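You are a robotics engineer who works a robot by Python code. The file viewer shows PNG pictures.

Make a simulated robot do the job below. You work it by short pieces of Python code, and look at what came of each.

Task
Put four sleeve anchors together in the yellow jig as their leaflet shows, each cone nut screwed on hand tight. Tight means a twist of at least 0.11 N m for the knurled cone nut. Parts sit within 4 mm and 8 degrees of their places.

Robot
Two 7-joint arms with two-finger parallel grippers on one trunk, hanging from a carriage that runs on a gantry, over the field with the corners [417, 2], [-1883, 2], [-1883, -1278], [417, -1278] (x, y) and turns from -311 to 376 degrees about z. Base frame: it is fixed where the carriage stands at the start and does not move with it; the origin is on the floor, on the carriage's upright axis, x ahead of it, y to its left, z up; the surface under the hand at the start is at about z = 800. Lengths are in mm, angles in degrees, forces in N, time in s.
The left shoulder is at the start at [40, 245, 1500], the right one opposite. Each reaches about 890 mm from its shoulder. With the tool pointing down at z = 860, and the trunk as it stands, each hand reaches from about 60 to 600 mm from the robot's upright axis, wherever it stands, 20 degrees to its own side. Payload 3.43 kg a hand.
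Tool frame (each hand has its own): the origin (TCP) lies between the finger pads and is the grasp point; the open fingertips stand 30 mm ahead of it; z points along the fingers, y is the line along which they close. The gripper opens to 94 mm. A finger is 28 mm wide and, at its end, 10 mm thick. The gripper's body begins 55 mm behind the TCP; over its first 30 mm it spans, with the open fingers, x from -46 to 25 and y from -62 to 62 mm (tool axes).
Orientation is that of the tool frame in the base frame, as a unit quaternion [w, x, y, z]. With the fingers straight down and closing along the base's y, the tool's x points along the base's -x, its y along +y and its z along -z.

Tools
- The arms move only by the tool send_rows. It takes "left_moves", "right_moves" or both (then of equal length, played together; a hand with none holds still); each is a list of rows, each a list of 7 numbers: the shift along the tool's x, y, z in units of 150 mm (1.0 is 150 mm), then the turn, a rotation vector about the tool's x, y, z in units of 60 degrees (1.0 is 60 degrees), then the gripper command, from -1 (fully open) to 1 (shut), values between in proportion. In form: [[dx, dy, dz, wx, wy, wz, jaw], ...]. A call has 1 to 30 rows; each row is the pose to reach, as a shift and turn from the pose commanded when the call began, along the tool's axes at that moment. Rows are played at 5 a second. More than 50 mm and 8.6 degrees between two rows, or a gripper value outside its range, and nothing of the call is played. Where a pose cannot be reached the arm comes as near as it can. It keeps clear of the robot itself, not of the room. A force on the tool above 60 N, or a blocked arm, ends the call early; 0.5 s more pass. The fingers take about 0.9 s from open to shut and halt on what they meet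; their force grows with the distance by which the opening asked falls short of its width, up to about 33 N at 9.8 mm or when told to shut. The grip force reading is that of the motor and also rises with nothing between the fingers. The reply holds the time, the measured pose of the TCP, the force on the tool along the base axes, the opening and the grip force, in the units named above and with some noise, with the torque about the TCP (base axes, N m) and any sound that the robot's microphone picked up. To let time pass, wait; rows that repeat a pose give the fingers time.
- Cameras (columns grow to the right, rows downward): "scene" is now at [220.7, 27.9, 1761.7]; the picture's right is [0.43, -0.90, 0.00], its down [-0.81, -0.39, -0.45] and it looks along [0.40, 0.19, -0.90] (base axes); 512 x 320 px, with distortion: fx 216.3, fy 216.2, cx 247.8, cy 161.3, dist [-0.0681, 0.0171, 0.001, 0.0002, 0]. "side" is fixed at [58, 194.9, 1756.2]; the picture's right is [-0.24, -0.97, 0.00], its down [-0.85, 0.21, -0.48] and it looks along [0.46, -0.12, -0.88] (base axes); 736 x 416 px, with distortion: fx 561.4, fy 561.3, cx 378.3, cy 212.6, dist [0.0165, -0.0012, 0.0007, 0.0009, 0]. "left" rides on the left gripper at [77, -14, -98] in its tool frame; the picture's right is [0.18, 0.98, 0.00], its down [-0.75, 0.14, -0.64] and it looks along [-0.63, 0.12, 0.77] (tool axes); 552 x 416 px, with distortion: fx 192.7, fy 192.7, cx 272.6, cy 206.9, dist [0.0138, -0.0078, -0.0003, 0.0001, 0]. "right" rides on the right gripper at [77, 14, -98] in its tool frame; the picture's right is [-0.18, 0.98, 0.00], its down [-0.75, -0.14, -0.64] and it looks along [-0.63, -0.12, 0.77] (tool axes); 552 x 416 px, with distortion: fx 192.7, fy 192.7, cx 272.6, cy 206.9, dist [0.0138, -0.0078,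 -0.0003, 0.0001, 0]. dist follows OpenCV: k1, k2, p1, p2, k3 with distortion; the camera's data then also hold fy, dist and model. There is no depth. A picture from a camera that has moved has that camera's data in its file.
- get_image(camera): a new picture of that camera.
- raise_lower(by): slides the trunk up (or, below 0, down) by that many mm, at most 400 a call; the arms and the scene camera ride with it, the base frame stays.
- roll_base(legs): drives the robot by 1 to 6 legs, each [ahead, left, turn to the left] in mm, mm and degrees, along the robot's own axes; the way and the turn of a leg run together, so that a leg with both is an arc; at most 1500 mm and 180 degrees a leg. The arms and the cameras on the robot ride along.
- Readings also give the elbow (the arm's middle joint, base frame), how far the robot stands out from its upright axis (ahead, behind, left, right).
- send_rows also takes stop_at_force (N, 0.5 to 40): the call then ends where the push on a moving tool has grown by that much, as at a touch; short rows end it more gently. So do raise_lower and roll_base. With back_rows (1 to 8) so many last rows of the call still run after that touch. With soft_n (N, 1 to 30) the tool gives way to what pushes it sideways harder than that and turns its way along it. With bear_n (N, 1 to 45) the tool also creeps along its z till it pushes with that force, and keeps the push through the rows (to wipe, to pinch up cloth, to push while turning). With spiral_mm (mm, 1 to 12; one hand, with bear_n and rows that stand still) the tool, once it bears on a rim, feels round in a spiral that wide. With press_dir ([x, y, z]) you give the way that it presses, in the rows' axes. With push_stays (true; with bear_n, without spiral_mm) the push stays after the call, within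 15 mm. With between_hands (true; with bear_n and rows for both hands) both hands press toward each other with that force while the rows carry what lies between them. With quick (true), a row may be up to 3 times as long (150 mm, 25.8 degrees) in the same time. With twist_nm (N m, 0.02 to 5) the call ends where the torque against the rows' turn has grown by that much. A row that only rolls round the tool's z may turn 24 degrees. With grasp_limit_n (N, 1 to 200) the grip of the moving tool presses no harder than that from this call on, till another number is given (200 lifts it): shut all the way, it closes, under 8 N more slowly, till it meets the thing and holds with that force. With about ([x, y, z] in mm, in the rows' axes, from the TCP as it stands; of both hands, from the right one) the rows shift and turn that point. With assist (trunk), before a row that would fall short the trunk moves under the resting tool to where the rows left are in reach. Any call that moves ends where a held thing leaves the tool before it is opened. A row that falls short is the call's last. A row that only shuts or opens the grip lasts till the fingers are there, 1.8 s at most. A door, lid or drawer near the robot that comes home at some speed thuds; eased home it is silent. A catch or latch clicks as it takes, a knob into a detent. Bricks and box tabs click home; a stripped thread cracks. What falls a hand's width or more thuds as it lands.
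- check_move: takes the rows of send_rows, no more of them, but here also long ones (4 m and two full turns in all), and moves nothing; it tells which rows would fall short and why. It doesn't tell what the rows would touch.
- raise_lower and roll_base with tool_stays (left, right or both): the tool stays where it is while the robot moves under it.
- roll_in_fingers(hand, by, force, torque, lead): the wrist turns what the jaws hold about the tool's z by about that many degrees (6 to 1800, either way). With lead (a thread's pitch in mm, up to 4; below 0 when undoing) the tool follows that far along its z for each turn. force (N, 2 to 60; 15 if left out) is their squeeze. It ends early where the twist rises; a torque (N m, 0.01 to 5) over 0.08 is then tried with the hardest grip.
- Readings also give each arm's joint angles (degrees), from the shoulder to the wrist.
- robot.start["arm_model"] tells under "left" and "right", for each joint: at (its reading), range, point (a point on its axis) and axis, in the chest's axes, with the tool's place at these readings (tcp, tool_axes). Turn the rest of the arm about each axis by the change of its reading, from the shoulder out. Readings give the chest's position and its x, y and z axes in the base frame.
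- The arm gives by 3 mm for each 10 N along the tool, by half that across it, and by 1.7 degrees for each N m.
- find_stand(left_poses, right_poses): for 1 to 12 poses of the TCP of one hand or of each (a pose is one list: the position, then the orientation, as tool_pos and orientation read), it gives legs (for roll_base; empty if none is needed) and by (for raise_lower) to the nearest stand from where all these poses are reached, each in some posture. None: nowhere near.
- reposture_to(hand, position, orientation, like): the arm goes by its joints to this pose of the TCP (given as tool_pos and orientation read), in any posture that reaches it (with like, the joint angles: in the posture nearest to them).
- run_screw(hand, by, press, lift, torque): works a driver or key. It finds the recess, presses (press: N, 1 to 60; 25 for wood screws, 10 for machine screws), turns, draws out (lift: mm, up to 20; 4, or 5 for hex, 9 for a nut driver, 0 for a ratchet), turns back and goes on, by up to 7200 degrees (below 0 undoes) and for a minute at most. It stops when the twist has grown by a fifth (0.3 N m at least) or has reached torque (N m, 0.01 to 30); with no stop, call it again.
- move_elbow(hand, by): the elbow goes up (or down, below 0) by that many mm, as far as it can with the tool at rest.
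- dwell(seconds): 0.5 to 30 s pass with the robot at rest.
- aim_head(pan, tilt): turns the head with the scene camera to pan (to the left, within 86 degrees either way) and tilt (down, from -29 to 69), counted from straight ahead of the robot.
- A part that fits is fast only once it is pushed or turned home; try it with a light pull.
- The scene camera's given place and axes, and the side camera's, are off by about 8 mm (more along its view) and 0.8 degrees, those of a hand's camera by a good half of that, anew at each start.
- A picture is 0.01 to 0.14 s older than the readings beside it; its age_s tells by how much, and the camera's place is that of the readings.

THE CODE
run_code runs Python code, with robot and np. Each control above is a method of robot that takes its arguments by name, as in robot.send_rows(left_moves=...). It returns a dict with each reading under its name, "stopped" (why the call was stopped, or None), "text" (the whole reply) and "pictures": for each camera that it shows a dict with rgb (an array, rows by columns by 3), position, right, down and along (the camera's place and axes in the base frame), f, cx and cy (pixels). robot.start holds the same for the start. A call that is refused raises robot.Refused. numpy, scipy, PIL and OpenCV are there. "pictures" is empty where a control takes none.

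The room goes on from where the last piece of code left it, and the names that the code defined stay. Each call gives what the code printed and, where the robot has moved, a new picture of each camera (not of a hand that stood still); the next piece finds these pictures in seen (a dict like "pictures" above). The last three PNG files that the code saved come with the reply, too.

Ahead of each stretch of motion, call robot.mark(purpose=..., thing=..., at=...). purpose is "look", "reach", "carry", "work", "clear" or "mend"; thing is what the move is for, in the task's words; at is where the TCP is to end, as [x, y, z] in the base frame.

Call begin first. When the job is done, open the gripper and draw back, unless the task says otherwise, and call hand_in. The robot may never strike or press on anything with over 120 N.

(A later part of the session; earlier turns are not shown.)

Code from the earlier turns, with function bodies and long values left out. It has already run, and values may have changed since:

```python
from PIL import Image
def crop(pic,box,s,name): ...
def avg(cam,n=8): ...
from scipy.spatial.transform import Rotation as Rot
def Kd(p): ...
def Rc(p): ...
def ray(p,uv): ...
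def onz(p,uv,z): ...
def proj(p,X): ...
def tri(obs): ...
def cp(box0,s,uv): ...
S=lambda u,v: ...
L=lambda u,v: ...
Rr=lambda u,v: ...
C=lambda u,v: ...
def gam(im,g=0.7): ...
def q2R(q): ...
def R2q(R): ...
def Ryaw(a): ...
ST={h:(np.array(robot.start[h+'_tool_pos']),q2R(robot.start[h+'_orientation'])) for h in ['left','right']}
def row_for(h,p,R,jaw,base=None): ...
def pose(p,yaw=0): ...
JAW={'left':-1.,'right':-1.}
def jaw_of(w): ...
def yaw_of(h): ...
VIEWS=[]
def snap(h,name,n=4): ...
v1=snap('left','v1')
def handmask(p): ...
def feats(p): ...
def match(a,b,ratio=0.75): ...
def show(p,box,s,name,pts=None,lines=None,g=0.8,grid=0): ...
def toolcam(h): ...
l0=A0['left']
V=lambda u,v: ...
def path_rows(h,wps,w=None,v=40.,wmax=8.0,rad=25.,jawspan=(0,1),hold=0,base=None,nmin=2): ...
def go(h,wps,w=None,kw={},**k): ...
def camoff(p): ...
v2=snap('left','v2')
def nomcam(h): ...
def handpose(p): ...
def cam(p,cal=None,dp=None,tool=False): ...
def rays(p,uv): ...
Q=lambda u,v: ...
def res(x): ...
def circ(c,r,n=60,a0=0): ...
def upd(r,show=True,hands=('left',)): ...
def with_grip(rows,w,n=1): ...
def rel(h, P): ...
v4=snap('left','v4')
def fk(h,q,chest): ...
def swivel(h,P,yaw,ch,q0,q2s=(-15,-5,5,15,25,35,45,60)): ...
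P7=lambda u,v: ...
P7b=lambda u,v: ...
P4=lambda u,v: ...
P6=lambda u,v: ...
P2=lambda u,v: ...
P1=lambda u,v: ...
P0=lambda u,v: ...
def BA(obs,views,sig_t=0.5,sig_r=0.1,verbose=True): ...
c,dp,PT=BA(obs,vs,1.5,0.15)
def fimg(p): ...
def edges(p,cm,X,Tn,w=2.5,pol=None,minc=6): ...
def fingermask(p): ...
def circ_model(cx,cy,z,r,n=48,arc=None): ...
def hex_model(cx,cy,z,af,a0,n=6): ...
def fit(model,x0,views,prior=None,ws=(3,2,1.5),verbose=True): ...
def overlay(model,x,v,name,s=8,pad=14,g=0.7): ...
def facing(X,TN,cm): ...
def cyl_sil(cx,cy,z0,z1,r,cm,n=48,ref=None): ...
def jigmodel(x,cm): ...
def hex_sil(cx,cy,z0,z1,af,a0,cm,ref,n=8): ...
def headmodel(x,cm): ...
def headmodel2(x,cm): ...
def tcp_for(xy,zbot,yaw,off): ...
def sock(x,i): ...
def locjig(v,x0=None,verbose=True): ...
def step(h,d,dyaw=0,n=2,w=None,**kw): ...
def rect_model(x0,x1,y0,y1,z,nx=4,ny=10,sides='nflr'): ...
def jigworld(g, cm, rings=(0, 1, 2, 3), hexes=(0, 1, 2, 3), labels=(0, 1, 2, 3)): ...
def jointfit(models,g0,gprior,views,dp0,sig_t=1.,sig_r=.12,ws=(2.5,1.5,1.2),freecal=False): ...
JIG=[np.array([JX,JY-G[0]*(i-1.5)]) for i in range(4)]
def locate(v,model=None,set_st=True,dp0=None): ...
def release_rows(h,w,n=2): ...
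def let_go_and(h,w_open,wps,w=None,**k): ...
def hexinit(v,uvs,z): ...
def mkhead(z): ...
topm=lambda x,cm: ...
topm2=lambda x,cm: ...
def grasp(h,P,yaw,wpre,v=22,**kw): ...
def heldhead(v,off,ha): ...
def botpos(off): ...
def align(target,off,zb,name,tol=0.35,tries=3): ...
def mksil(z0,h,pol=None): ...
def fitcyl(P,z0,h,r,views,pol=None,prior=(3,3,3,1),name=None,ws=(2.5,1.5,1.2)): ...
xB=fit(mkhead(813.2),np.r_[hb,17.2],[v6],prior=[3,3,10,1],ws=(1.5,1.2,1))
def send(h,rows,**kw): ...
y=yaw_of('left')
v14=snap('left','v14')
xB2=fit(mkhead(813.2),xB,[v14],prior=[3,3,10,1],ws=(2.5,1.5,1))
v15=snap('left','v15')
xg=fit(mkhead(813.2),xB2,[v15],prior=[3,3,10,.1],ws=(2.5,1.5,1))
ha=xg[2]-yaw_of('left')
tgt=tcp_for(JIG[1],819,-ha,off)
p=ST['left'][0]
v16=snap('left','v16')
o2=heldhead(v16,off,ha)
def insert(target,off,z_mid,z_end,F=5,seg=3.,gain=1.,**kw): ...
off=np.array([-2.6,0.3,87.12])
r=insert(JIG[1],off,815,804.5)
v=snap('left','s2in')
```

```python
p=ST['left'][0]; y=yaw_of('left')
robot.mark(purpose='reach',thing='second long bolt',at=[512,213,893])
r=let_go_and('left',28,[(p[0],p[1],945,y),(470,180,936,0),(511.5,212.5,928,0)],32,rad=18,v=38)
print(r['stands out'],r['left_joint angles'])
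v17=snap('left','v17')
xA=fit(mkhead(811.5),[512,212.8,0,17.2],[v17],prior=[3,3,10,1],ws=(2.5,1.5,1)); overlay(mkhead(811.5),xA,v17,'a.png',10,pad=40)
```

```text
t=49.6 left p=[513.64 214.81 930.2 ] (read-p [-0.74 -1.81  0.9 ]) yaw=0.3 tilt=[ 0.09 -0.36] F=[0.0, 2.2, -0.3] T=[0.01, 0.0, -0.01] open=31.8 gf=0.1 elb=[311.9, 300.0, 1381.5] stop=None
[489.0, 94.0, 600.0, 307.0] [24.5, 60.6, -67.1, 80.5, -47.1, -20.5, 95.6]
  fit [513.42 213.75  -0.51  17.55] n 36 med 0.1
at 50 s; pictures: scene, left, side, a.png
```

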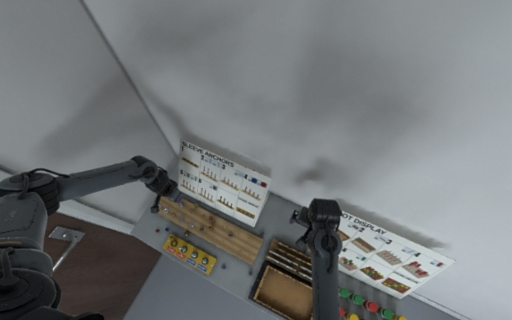

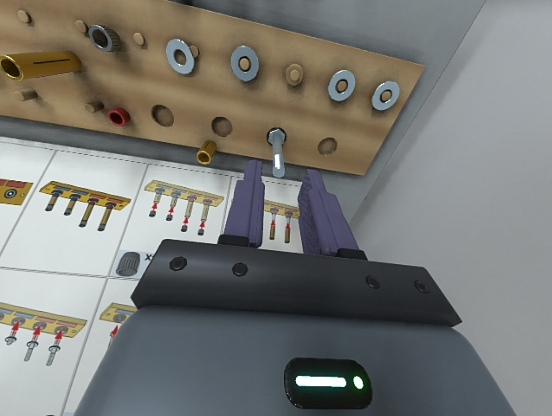

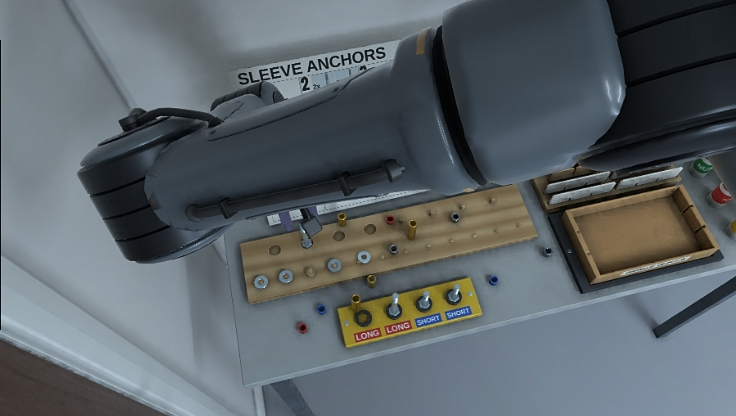

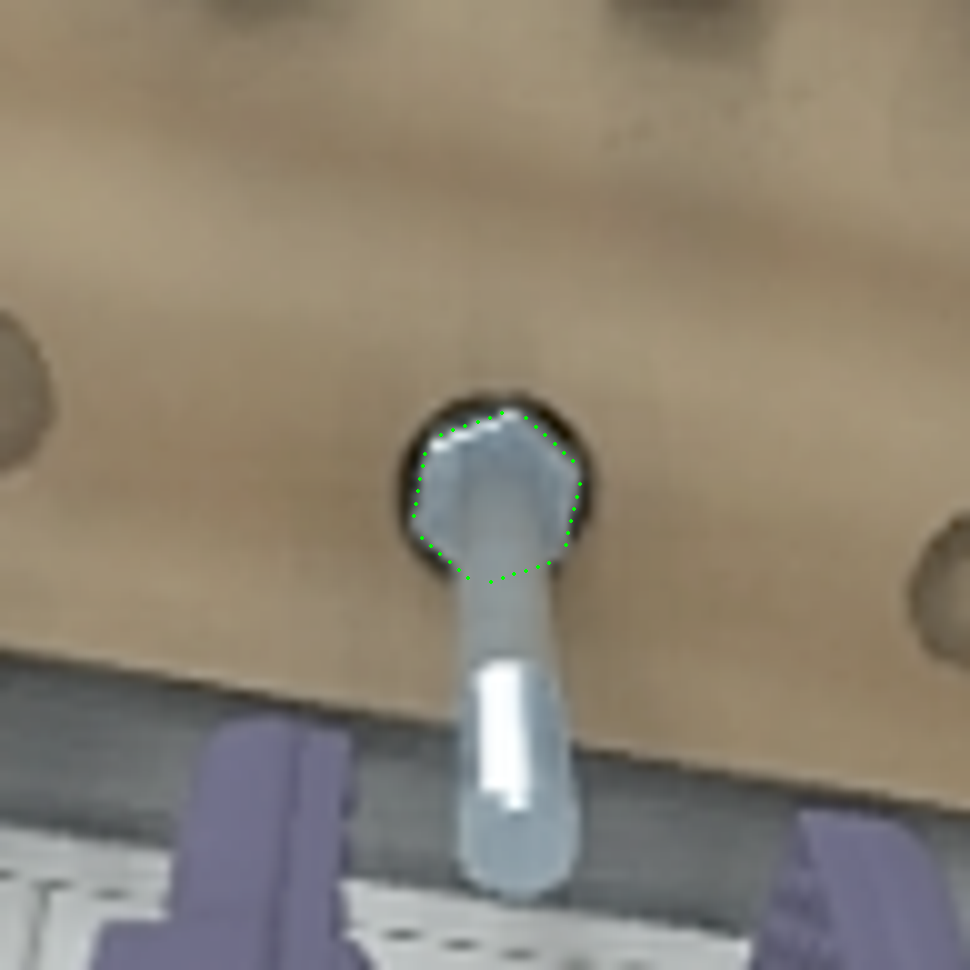

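```python
r=grasp('left',(xA[0],xA[1],898),0,24)
v18=snap('left','v18'); assert 7<r['left_opening']<10.5
xg=fit(mkhead(811.5),xA,[v18],prior=[3,3,10,.1],ws=(2.5,1.5,1)); overlay(mkhead(811.5),xg,v18,'b.png',16)
off=rel('left',(xg[0],xg[1],805.2)); ha=xg[2]-yaw_of('left'); print(off,ha)
robot.mark(purpose='carry',thing='second long bolt',at=[347,145,900])
tgt=tcp_for(JIG[0]+[-3.5,-1.5],821,-ha,off); p=ST['left'][0]
r=go('left',[(p[0],p[1],950,0),(400,170,978,0),(tgt[0]-2,tgt[1],976,tgt[3]),tgt],rad=18,v=36)
print(r['stands out'],r['left_joint angles'])
v19=snap('left','v19'); locate(v19); o2=heldhead(v19,off,ha); print(o2)
print('err',JIG[0]-botpos(o2[0])[:2],botpos(off))
```

```text
t=51.7 left p=[510.71 213.   898.06] (read-p [ 0.99 -1.4   0.84]) yaw=-0.2 tilt=[0.18 0.37] F=[-0.2, 0.2, 0.2] T=[-0.04, -0.02, -0.01] open=8.3 gf=33.3 elb=[313.6, 278.6, 1364.8] stop=None
  fit [512.94 213.47  -0.39  17.55] n 33 med 0.09
[-2.82  0.18 92.84] -0.22884211554675696
t=54.4 left p=[340.33 143.44 911.29] (read-p [ 1.27 -0.24  1.71]) yaw=0.2 tilt=[0.   0.01] F=[0.2, -0.4, -0.5] T=[0.02, 0.01, -0.02] open=8.3 gf=33.1 elb=[247.2, 317.5, 1399.7] stop=None
[489.0, 94.0, 622.0, 307.0] [6.7, 67.6, -74.8, 102.4, -25.0, -33.6, 98.9]
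  loc v19 dp [-0.79  0.7   0.95 -0.07  0.   -0.01] (292, 0.07) tcp [339.53 144.14 912.25]
  fit [342.6  144.41   0.31] n 41 med 0.12
(array([-3.09,  0.36, 92.84]), np.float64(0.07791604292154355))
err [4.9  0.81] [342.34 144.22 819.4 ]
at 54 s; pictures: scene, left, side, b.png, a.png
```

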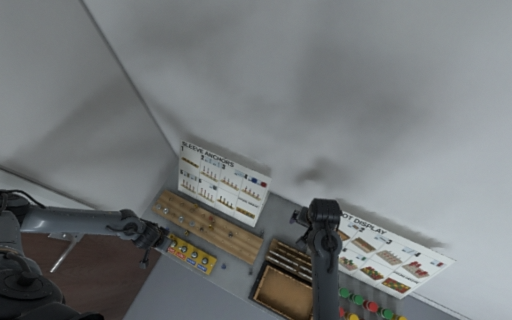

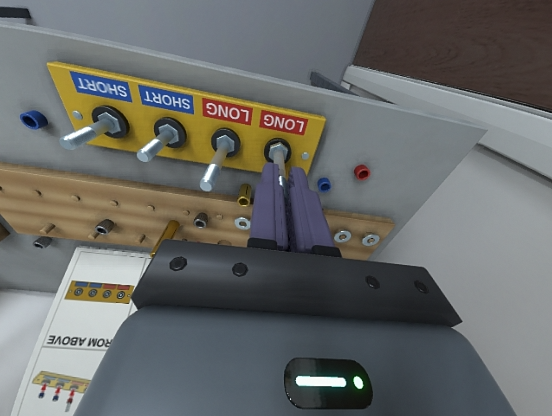

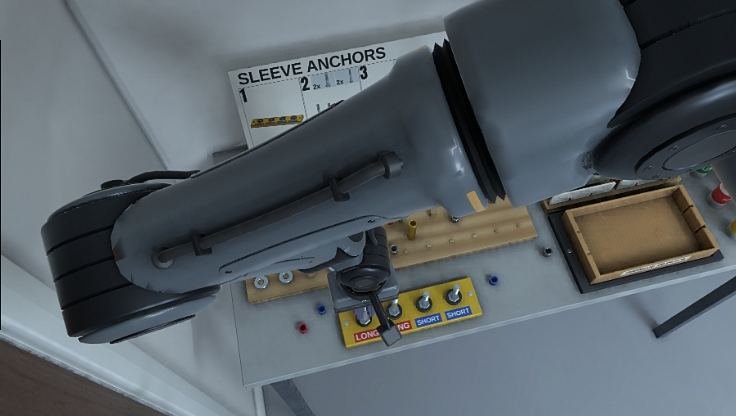

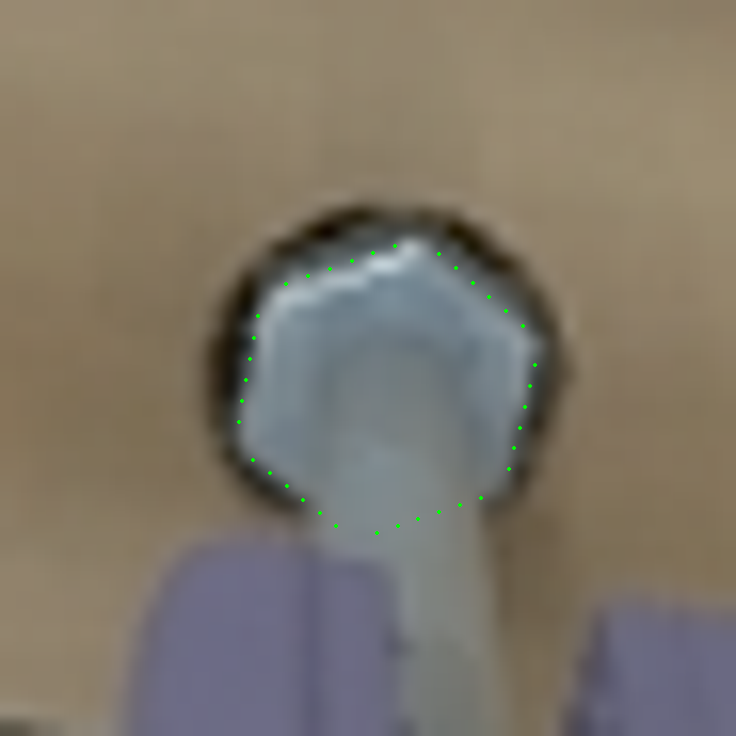

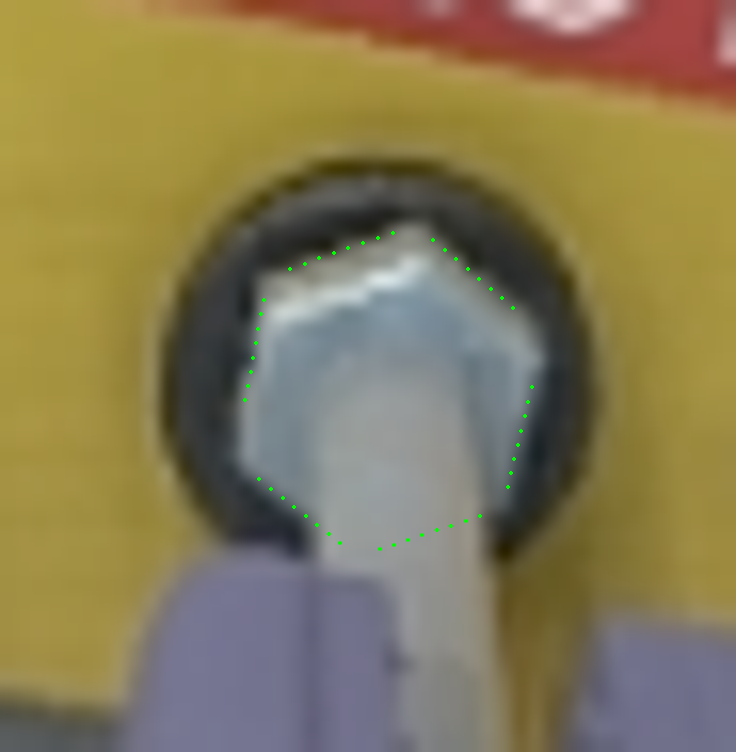

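```python
off=np.array([-3.0,0.3,92.84]); FREE=[]
b=botpos(off); step('left',np.r_[JIG[0]-b[:2],815.5-b[2]]); v=snap('left','s1a',3); locate(v); print(JIG[0]-botpos(off)[:2],botpos(off)[2])
r=insert(JIG[0],off,814.3,804,gain=0.8)
v=snap('left','s1in'); locate(v); print(botpos(off))
show(v,(250,120,310,180),14,'a.png',g=.6)
```

```text
t=55.2 left p=[347.56 143.07 907.91] (read-p [0.34 0.73 0.39]) yaw=0.3 tilt=[ 0.03 -0.08] F=[0.3, 0.0, -1.1] T=[0.02, -0.01, 0.0] open=8.3 gf=33.4 elb=[247.4, 316.7, 1393.6] stop=None
  loc s1a dp [-1.91  2.57  0.21 -0.06  0.01 -0.04] (283, 0.07) tcp [345.65 145.64 908.12]
[-1.26 -0.68] 815.2856813706998
  corr [-1.01 -0.54]
t=56.8 left p=[346.35 143.88 900.65] (read-p [-0.35  0.12  1.85]) yaw=0.3 tilt=[0.04 0.04] F=[-0.3, 0.8, 0.5] T=[0.01, 0.02, 0.0] open=8.3 gf=32.9 elb=[248.0, 312.9, 1390.0] stop=stopped in row 5 (left hand): the force on the tool changed by as much as was asked; the commanded pose now lies on the row's line, as far along as the tool got
  loc s1in dp [-1.72  0.63  0.28 -0.07  0.01 -0.04] (278, 0.07) tcp [344.63 144.5  900.93]
[347.55 144.78 808.09]
at 57 s; pictures: scene, left, side, a.png
```

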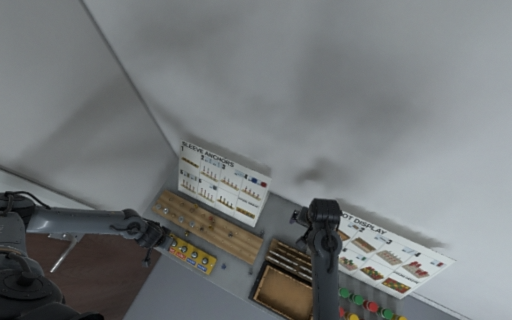

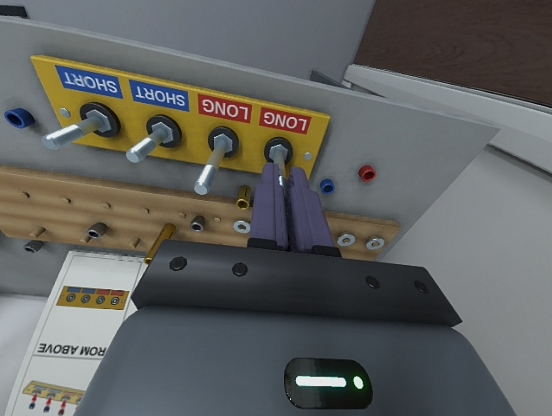

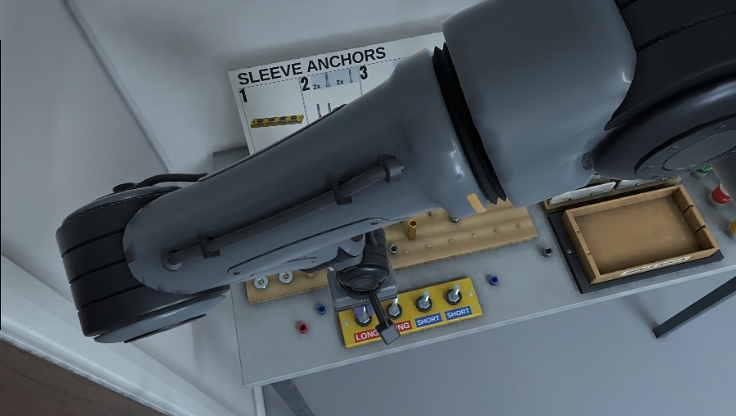

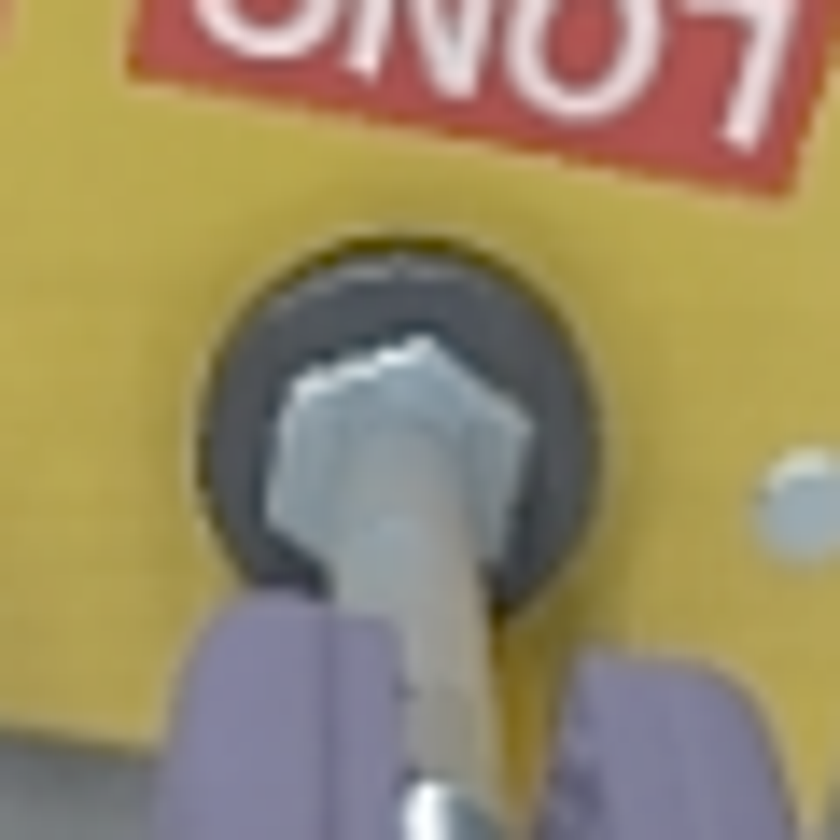

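```python
def tiltcirc(c,r,tx,ty,n=40,dz=0):
    X,TN=circ_model(0,0,dz,r,n); R=Rot.from_rotvec(np.radians([tx,ty,0])).as_matrix(); return X@R.T+np.array(c),TN@R.T
# joint fit of the washers with the views' poses
wn=['w1','w2','w3','w4']
def washers(g,cm):
    out=[]
    for i in range(4):
        c=g[5*i:5*i+3]; out+=[(*tiltcirc(c,g[20],g[5*i+3],g[5*i+4]),(-.1,-.5,-.85)),(*tiltcirc(c,g[21],g[5*i+3],g[5*i+4],20),(.1,.5,.85))]
    for P in [(511.7,272.3),(511.6,151.7)]: pass
    return out
g0=np.r_[np.concatenate([np.r_[PT[k],0,0] for k in wn]),13,5.6]
vv=[l0,v1,v2,v4,v14,v15,v17,v18]
gw,dps,_=jointfit([washers]*len(vv),g0,[2,2,2,10,10]*4+[2,2],vv,np.array([v.get('dp',np.zeros(6)) for v in vv]),sig_t=1,sig_r=.06,ws=(3,2,1.2))
print(gw[:20].reshape(4,5),gw[20:],jointfit.q); print(dps)
for v,d in zip(vv,dps): v['dp']=d
ims=[]
for v in [v15,v18,v2,v4]:
    cm=cam(v); uv=proj(cm,gw[15:18])[0].round().astype(int); X=np.r_[washers(gw,cm)[6][0],washers(gw,cm)[7][0]]
    ims.append(show(v,(uv[0]-30,uv[1]-30,uv[0]+30,uv[1]+30),10,None,pts=proj(cm,X)[::2],g=.7))
def tile(ims,name,cols=2):
    w,h=ims[0].size; rows=(len(ims)+cols-1)//cols; o=Image.new('RGB',(w*cols,h*rows))
    for i,im in enumerate(ims): o.paste(im,(w*(i%cols),h*(i//cols)))
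    o.save(name)
tile(ims,'a.png')
overlay(washers,gw,v18,'b.png',5)
```

```text
[[452.1  304.89 821.29   1.38   0.01]
 [452.07 260.68 821.32   0.77  -0.73]
 [452.19 172.34 821.16   0.15   0.39]
 [458.29 116.36 814.6    6.85   4.54]] [11.98  5.42] (1835, 0.17)
[[ 0.14  0.15  0.37  0.07 -0.01 -0.11]
 [-0.73  0.23  0.77 -0.02  0.07 -0.04]
 [ 0.13  1.36  0.64 -0.04 -0.1  -0.02]
 [-1.04  0.02 -0.34 -0.23  0.02  0.17]
 [ 0.99  0.61 -0.11 -0.01 -0.01 -0.  ]
 [ 0.33  0.54 -0.49 -0.02 -0.01  0.01]
 [-0.98 -1.27  0.75 -0.    0.01 -0.06]
 [ 0.16 -0.72 -0.62  0.   -0.   -0.05]]
at 57 s; pictures: a.png, b.png
```

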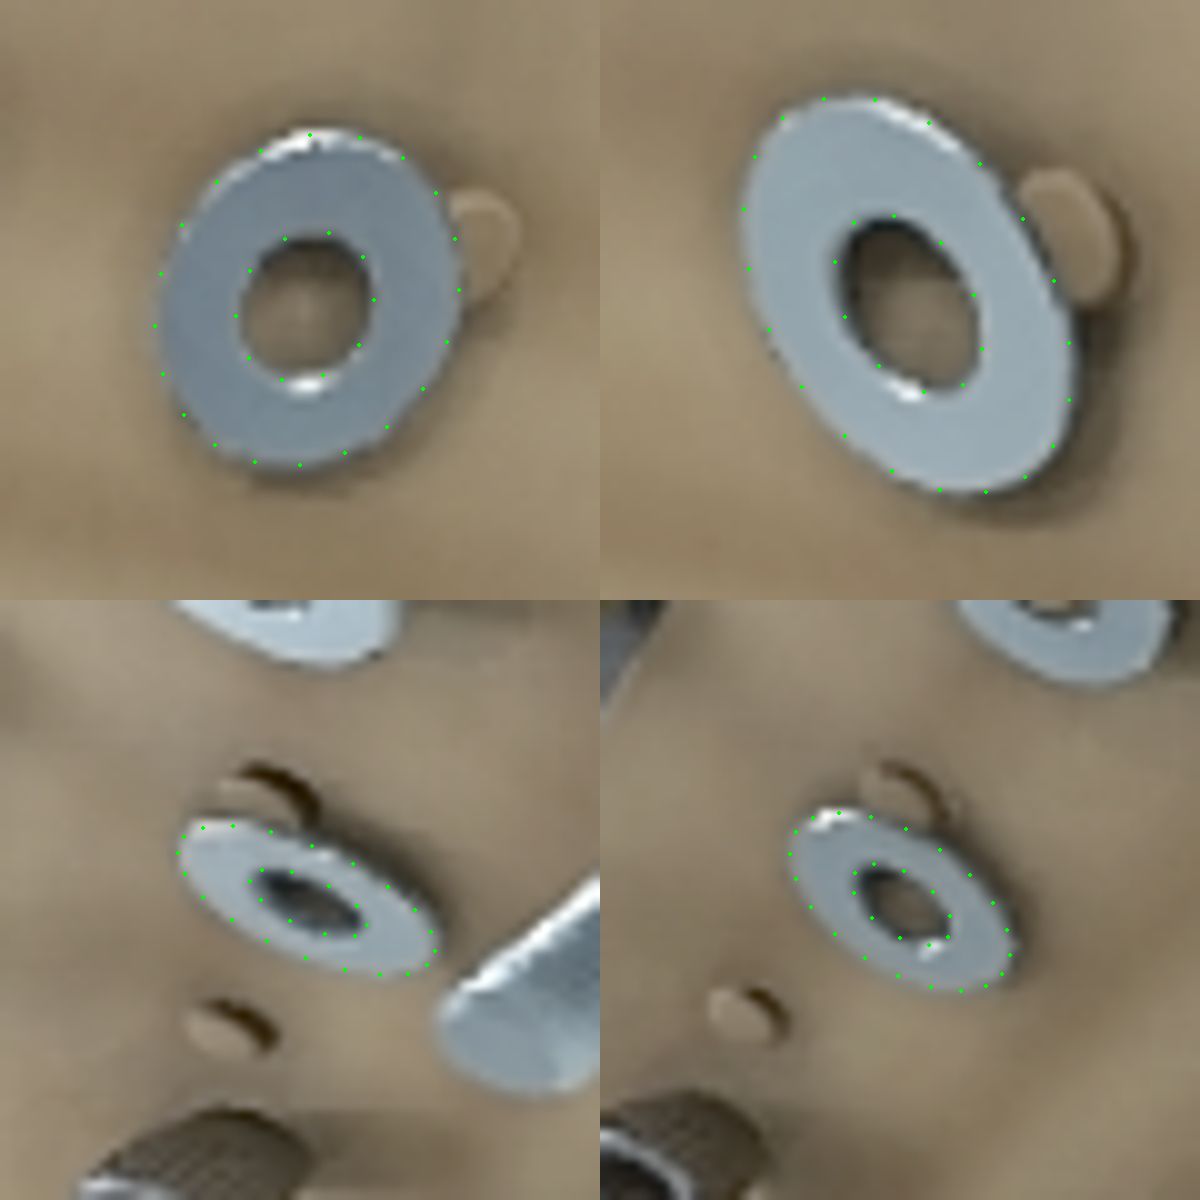

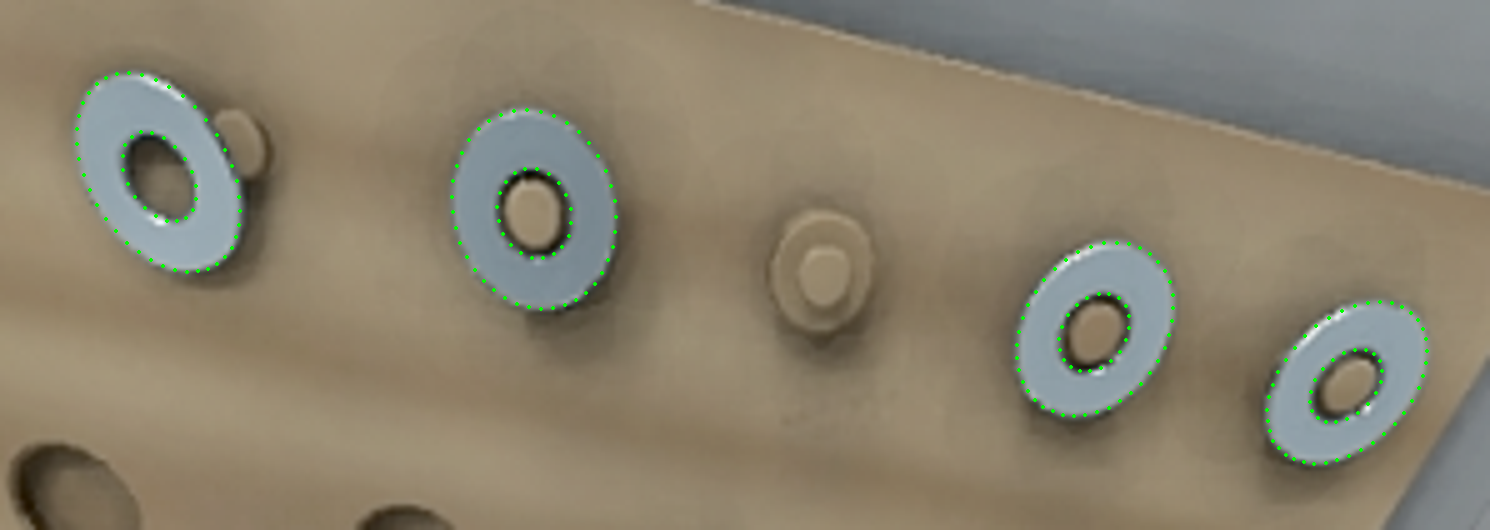

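```python
W={k:gw[5*i:5*i+5].copy() for i,k in enumerate(wn)}
p=ST['left'][0]; y=yaw_of('left')
robot.mark(purpose='reach',thing='washer',at=[452,172,845])
r=let_go_and('left',26,[(p[0],p[1],942,y),(415,163,925,0),(451.5,172,868,0)],34,rad=18,v=36)
v20=snap('left','v20')
def washer1(z,r=12.,tilt=(0,0)): return lambda x,cm:[(*tiltcirc((x[0],x[1],z),r,*tilt),(-.1,-.5,-.85)),(*tiltcirc((x[0],x[1],z),5.42,*tilt,20),(.1,.5,.85))]
def locboard(v,names):
    m=lambda g,cm:[e for k in names for e in washer1(W[k][2],tilt=W[k][3:5] if k=='w4' else (0,0))(W[k],cm)]
    return locate(v,m)
locboard(v20,wn)
show(v20,(120,20,460,230),4,'a.png',pts=np.concatenate([proj(cam(v20),X) for X,_,_ in washers(gw,cam(v20))])[::2])
```

```text
t=59.2 left p=[454.17 170.96 864.79] (read-p [ 1.33 -0.76  0.21]) yaw=0.2 tilt=[-0.02 -0.07] F=[0.2, 0.1, 0.6] T=[0.01, 0.0, 0.02] open=33.3 gf=0.0 elb=[292.9, 276.7, 1346.2] stop=None
  loc v20 dp [ 0.39 -1.09 -0.75 -0.08  0.   -0.02] (240, 0.16) tcp [454.56 169.88 864.04]
at 59 s; pictures: scene, left, side, a.png
```

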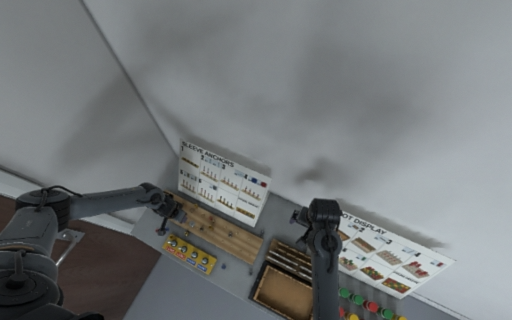

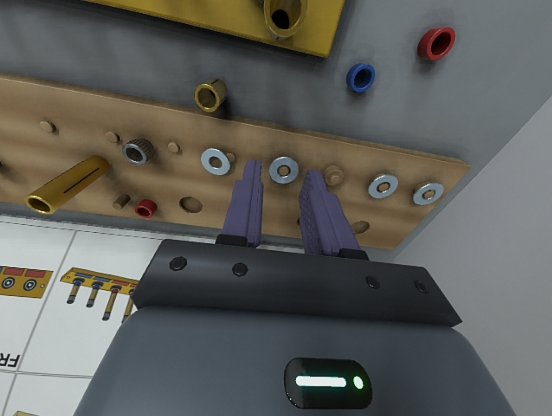

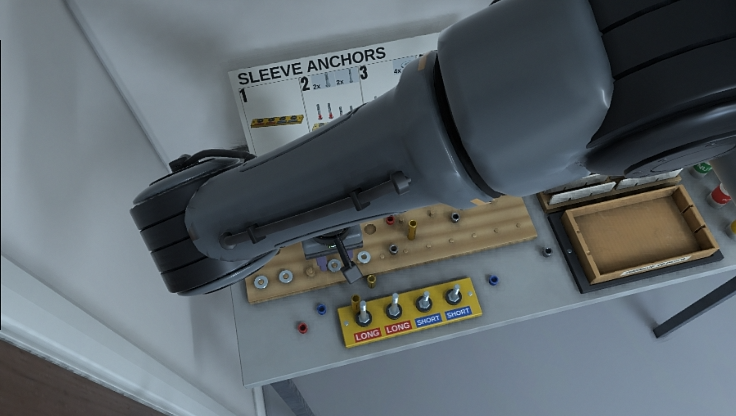

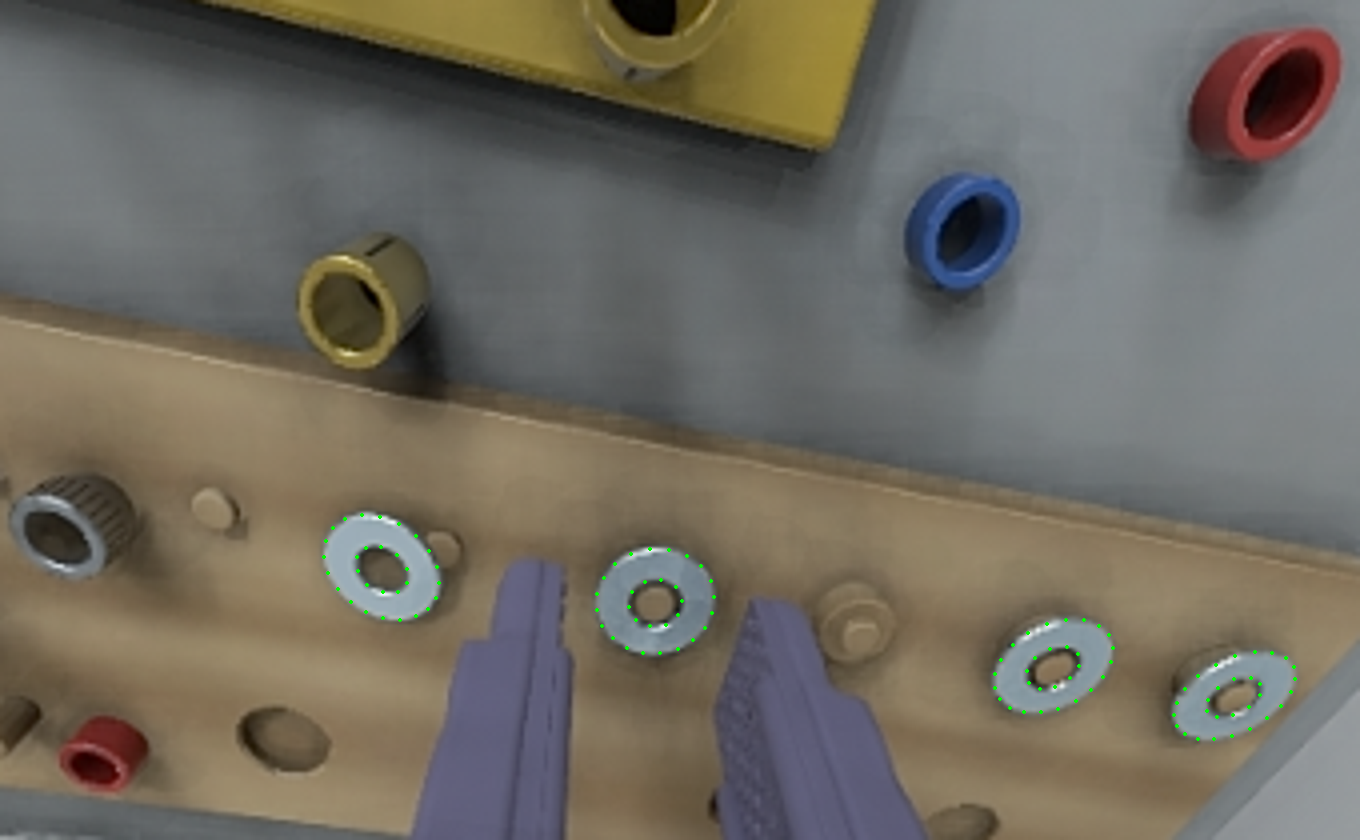

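```python
r=grasp('left',(W['w3'][0],W['w3'][1]-.3,845.5),0,33,v=15)
v21=snap('left','v21'); locboard(v21,['w1','w2','w4'])
xw=fit(washer1(821.2),W['w3'][:2],[v21],prior=[3,3]); overlay(washer1(821.2),xw,v21,'a.png',12,pad=25)
offw=rel('left',(xw[0],xw[1],821.2)); print('washer top in hand',offw)
BTOP=[888.7,888.7,863.3,863.3]
def boltmodel(ref,z0,ztop):
    def m(x,cm):
        d=np.array(ref)-cm['position'][:2]; D=np.linalg.norm(d); a=np.arctan2(d[1],d[0]); XS=[];TS=[]
        for sg in (1,-1):
            b=a+sg*(np.pi/2+np.arcsin(min(5/D,1))); N=np.array([np.cos(b),np.sin(b),0])
            for z in np.arange(ztop-2.5,z0,-2): XS.append(np.array([x[0],x[1],z])+N*x[3]); TS.append([N,[0,0,1]])
        X,TN=circ_model(x[0],x[1],x[2],x[3]-.6,9,arc=(np.degrees(a)-50,np.degrees(a)+50))
        return [(np.array(XS),np.array(TS,float),None),(X,TN,None)]
    return m
for i,views in [(1,['v19','s1a','s1in']),(2,['v13','v16','s2in','v19','s1in']),(3,['v16','s2in','v19','s1in'])]:
    vs_=[v for v in VIEWS if v['name'] in views]
    m=boltmodel(JIG[i],835,BTOP[i]); x=fit(m,[*JIG[i],BTOP[i],5],vs_,prior=[2,2,3,.5],ws=(2,1.5,1.2)); print(i,x[:2]-JIG[i])
    if i==2: overlay(m,x,vs_[0],'b.png',12)
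```

```text
t=61.1 left p=[451.46 171.32 848.32] (read-p [-1.06  0.08  0.98]) yaw=-0.1 tilt=[ 0.15 -0.14] F=[-0.4, 0.0, 1.0] T=[-0.01, -0.01, 0.0] open=22.7 gf=32.9 elb=[291.2, 268.2, 1337.0] stop=None
  loc v21 dp [-0.13  0.25 -0.35 -0.05  0.01 -0.08] (180, 0.17) tcp [451.33 171.57 847.98]
  fit [452.25 171.7 ] n 41 med 0.13
washer top in hand [-0.86  0.08 26.78]
  fit [347.69  90.35 891.94   4.78] n 172 med 0.21
1 [0.19 0.08]
  fit [347.85  34.97 864.9    4.77] n 179 med 0.17
2 [ 0.35 -0.35]
  fit [347.5  -19.32 864.98   4.69] n 136 med 0.1
3 [0.   0.31]
at 61 s; pictures: scene, left, side, a.png, b.png
```

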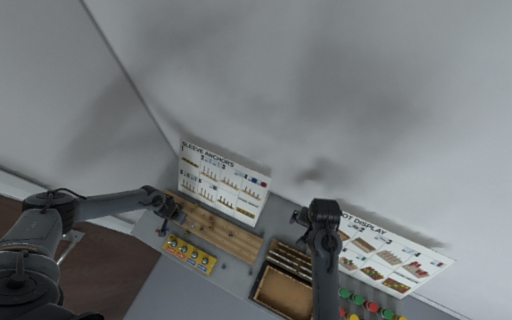

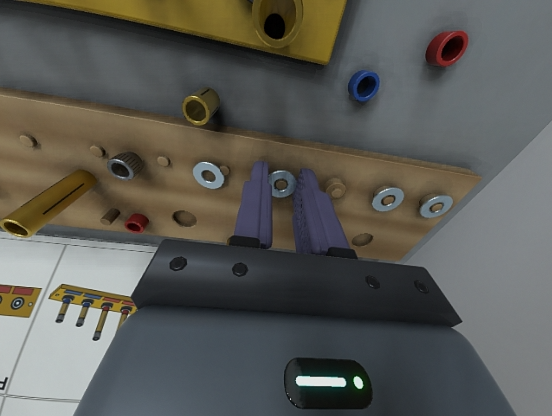

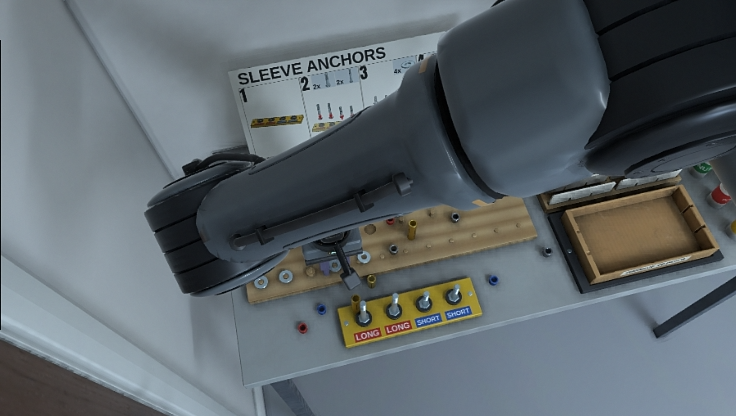

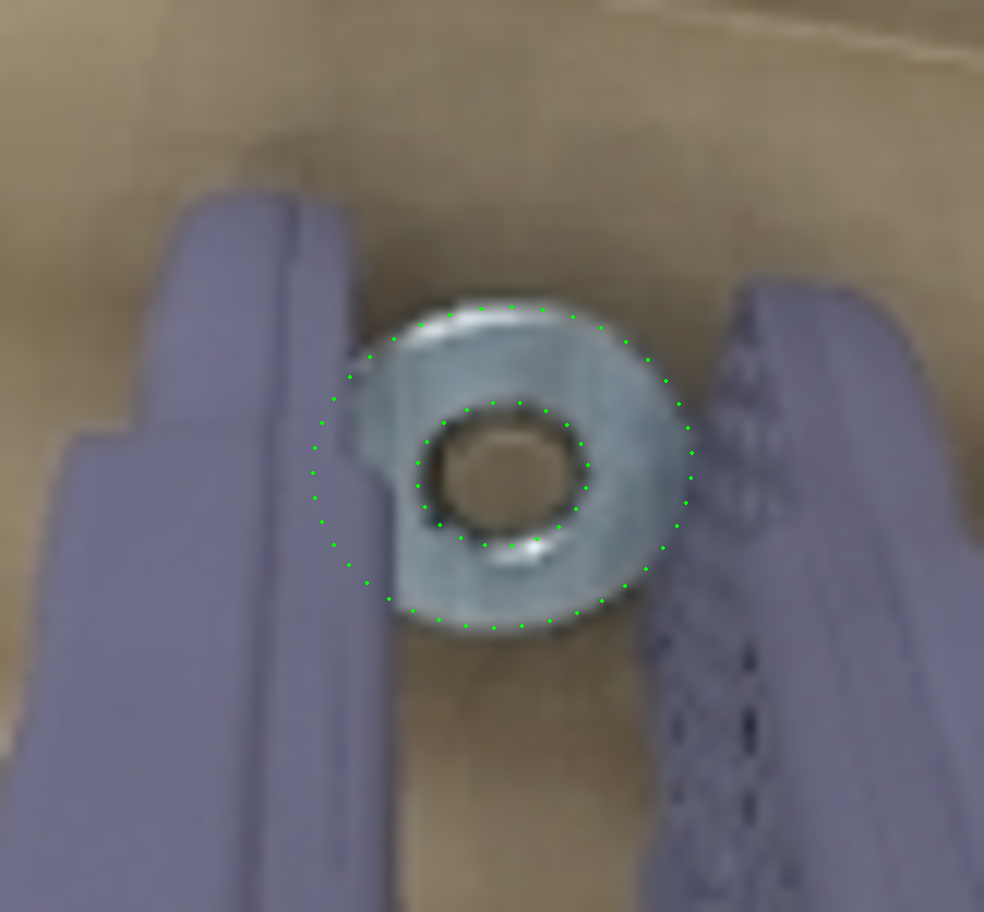

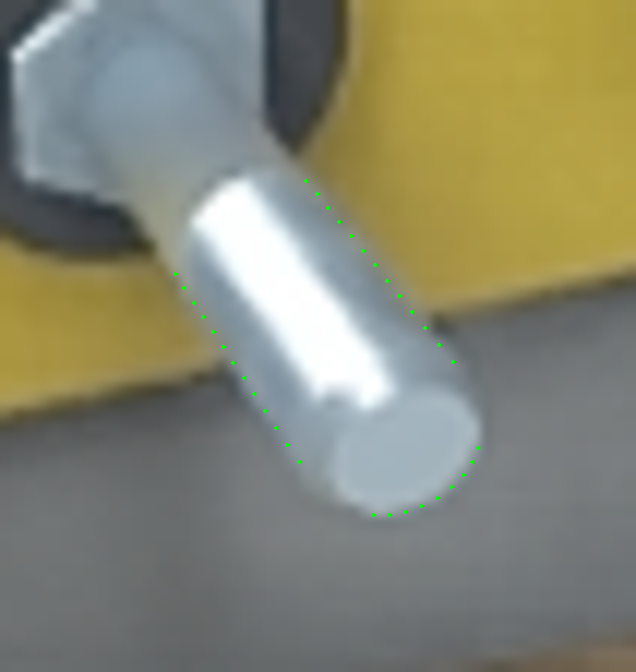

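```python
BOLT=[JIG[0].copy(),JIG[1]+[.2,.1],JIG[2]+[.35,-.35],JIG[3]+[0,.3]]; BTOP=[891,891,864.5,864.5]
CMD={'left':np.array([450.5,173.,848.2])}; PEND={'left':False}
_send0=send
def send(h,rows,**kw):
    if PEND[h]: CMD[h]=CMD[h]+0.25*(ST[h][0]-CMD[h]); PEND[h]=False
    p0,R0=ST[h]; d=R0.apply(np.array(rows[-1][:3])*150)
    r=_send0(h,rows,**kw)
    if r['stopped'] is None and not any(k in kw for k in ('bear_n','soft_n')): CMD[h]=CMD[h]+d
    else:
        CMD[h]=CMD[h]+d; CMD[h][2]=ST[h][0][2]
        if np.linalg.norm(CMD[h]-ST[h][0])>4: CMD[h]=ST[h][0].copy()
    PEND[h]=np.linalg.norm(d)>12
    return r
def basefor(h,k):
    c=CMD[h]+(0.25*(ST[h][0]-CMD[h]) if PEND[h] else 0)
    return (c+k*(ST[h][0]-c),ST[h][1])
def blend_rows(h,wps,w=None,k=0.15,**kw):
    # rows from the true pose, with the end shifted so that the commanded pose lands on the aim
    sh=ST[h][0]-basefor(h,k)[0]; wps=[np.array(x,float) for x in wps]
    for i in range(len(wps)):
        if i>0 or len(wps)==1: wps[i][:3]+=sh
    return path_rows(h,wps,w,**kw)
def go(h,wps,w=None,k=0.15,kw={},**k2): return send(h,blend_rows(h,wps,w,k,**k2),**kw)
def grasp(h,P,yaw,wpre,v=18,k=0.55,**kw): return send(h,with_grip(blend_rows(h,[(*P,yaw)],wpre,k,v=v),0),**kw)
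def let_go_and(h,w_open,wps,w=None,**k):
    pre=release_rows(h,w_open); JAW[h]=jaw_of(w_open); return send(h,pre+blend_rows(h,wps,w,**k))
off=offw+[0,0,2.5]
robot.mark(purpose='carry',thing='washer',at=[347,35,846])
tgt=tcp_for(BOLT[2],870,0,off); p=ST['left'][0]
r=go('left',[(p[0],p[1],885,0),(400,62,912,0),(tgt[0]+3,tgt[1],912,0),tgt],rad=22,v=36)
v22=snap('left','v22'); locate(v22); print(botpos(off),BOLT[2]-botpos(off)[:2],ST['left'][0]-CMD['left'])
def heldwasher(v,offw,name='a.png',tilt=(0,0)):
    T,R=ST['left']; c=T+R.apply(offw); m=washer1(c[2],tilt=tilt); x=fit(m,c[:2],[v],prior=[1.5,1.5],ws=(2,1.5,1.2))
    if name: overlay(m,x,v,name,12,pad=25)
    return rel('left',[x[0],x[1],c[2]])
print(heldwasher(v22,offw))
```

```text
t=63.5 left p=[347.22  34.52 901.67] (read-p [0.38 0.88 1.03]) yaw=-0.3 tilt=[ 0.12 -0.03] F=[0.3, 0.5, 0.0] T=[0.02, 0.02, 0.02] open=22.7 gf=33.0 elb=[260.9, 275.8, 1337.8] stop=None
  loc v22 dp [-0.33 -0.26  0.06 -0.07 -0.   -0.01] (281, 0.07) tcp [346.89  34.27 901.73]
[347.77  34.37 872.45] [0.08 0.61] [ 0.03 -0.84  2.42]
  fit [348.02  34.07] n 40 med 0.26
[-1.11 -0.21 26.78]
at 64 s; pictures: scene, left, side, a.png
```

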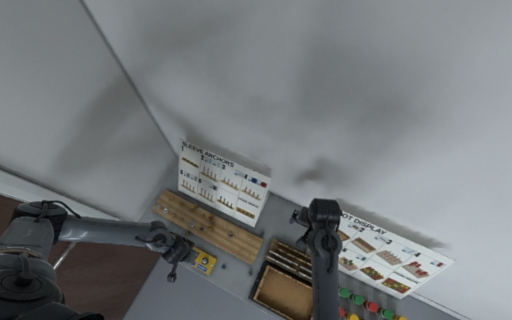

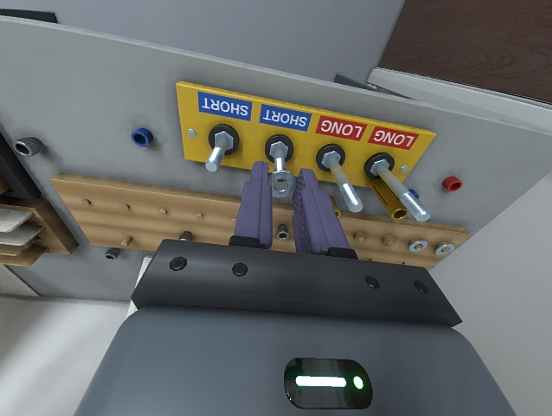

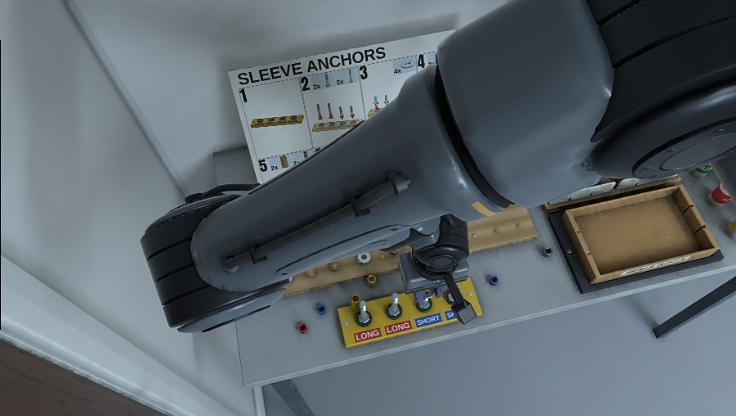

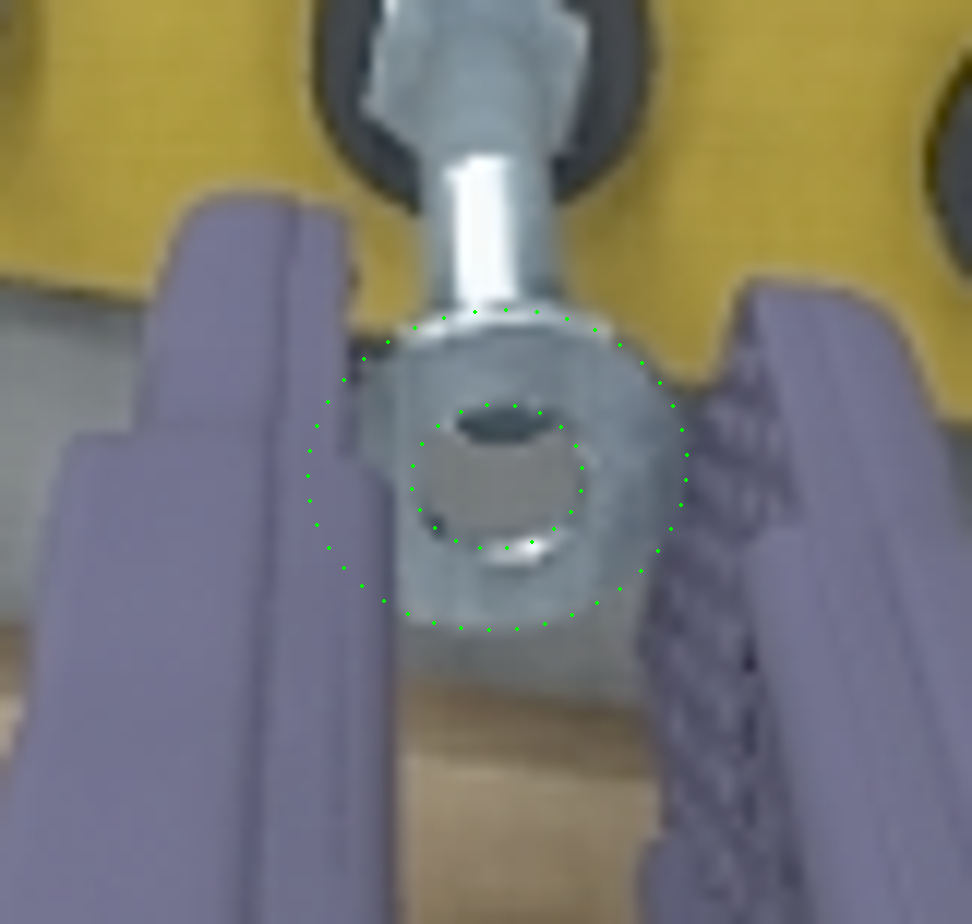

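```python
def thread_on(target,off,ztop,z_end,F=3,gain=.9,slow=2.5,fast=5.,past=5,**kw):
    p,R=ST['left']; b=botpos(off); e=(np.array(target)-b[:2])*gain
    z1=min(b[2]-1,max(ztop+2.5,b[2]-5)); zs=[z1]
    while zs[-1]>z_end+.01:
        zs.append(max(z_end,zs[-1]-(slow if zs[-1]>ztop-past and zs[-1]<ztop+5 else fast)))
    rows=[[float(x) for x in row_for('left',p+np.r_[e,z-b[2]],R,JAW['left'])] for z in zs]
    print('  corr',e,len(rows)); return send('left',rows,stop_at_force=F,**kw)
r=thread_on(BOLT[2],off,BTOP[2],816.5)
v=snap('left','w3in'); locate(v); print(botpos(off),BOLT[2]-botpos(off)[:2]); print(heldwasher(v,offw))
```

```text
corr [0.07 0.55] 14
t=67.0 left p=[347.46  35.12 846.78] (read-p [0.74 0.68 0.42]) yaw=-0.3 tilt=[0.15 0.12] F=[-2.1, 1.3, 1.6] T=[-0.02, 0.06, 0.0] open=22.7 gf=32.6 elb=[260.9, 248.8, 1307.1] stop=stopped in row 14 (left hand): the force on the tool changed by as much as was asked; the commanded pose now lies on the row's line, as far along as the tool got
  loc w3in dp [-0.42 -0.46 -1.09 -0.08 -0.01 -0.03] (250, 0.07) tcp [347.04  34.66 845.69]
[347.85  34.78 816.41] [0.  0.2]
  fit [347.72  34.89] n 25 med 0.16
[-0.73  0.19 26.78]
at 67 s; pictures: scene, left, side, a.png
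```

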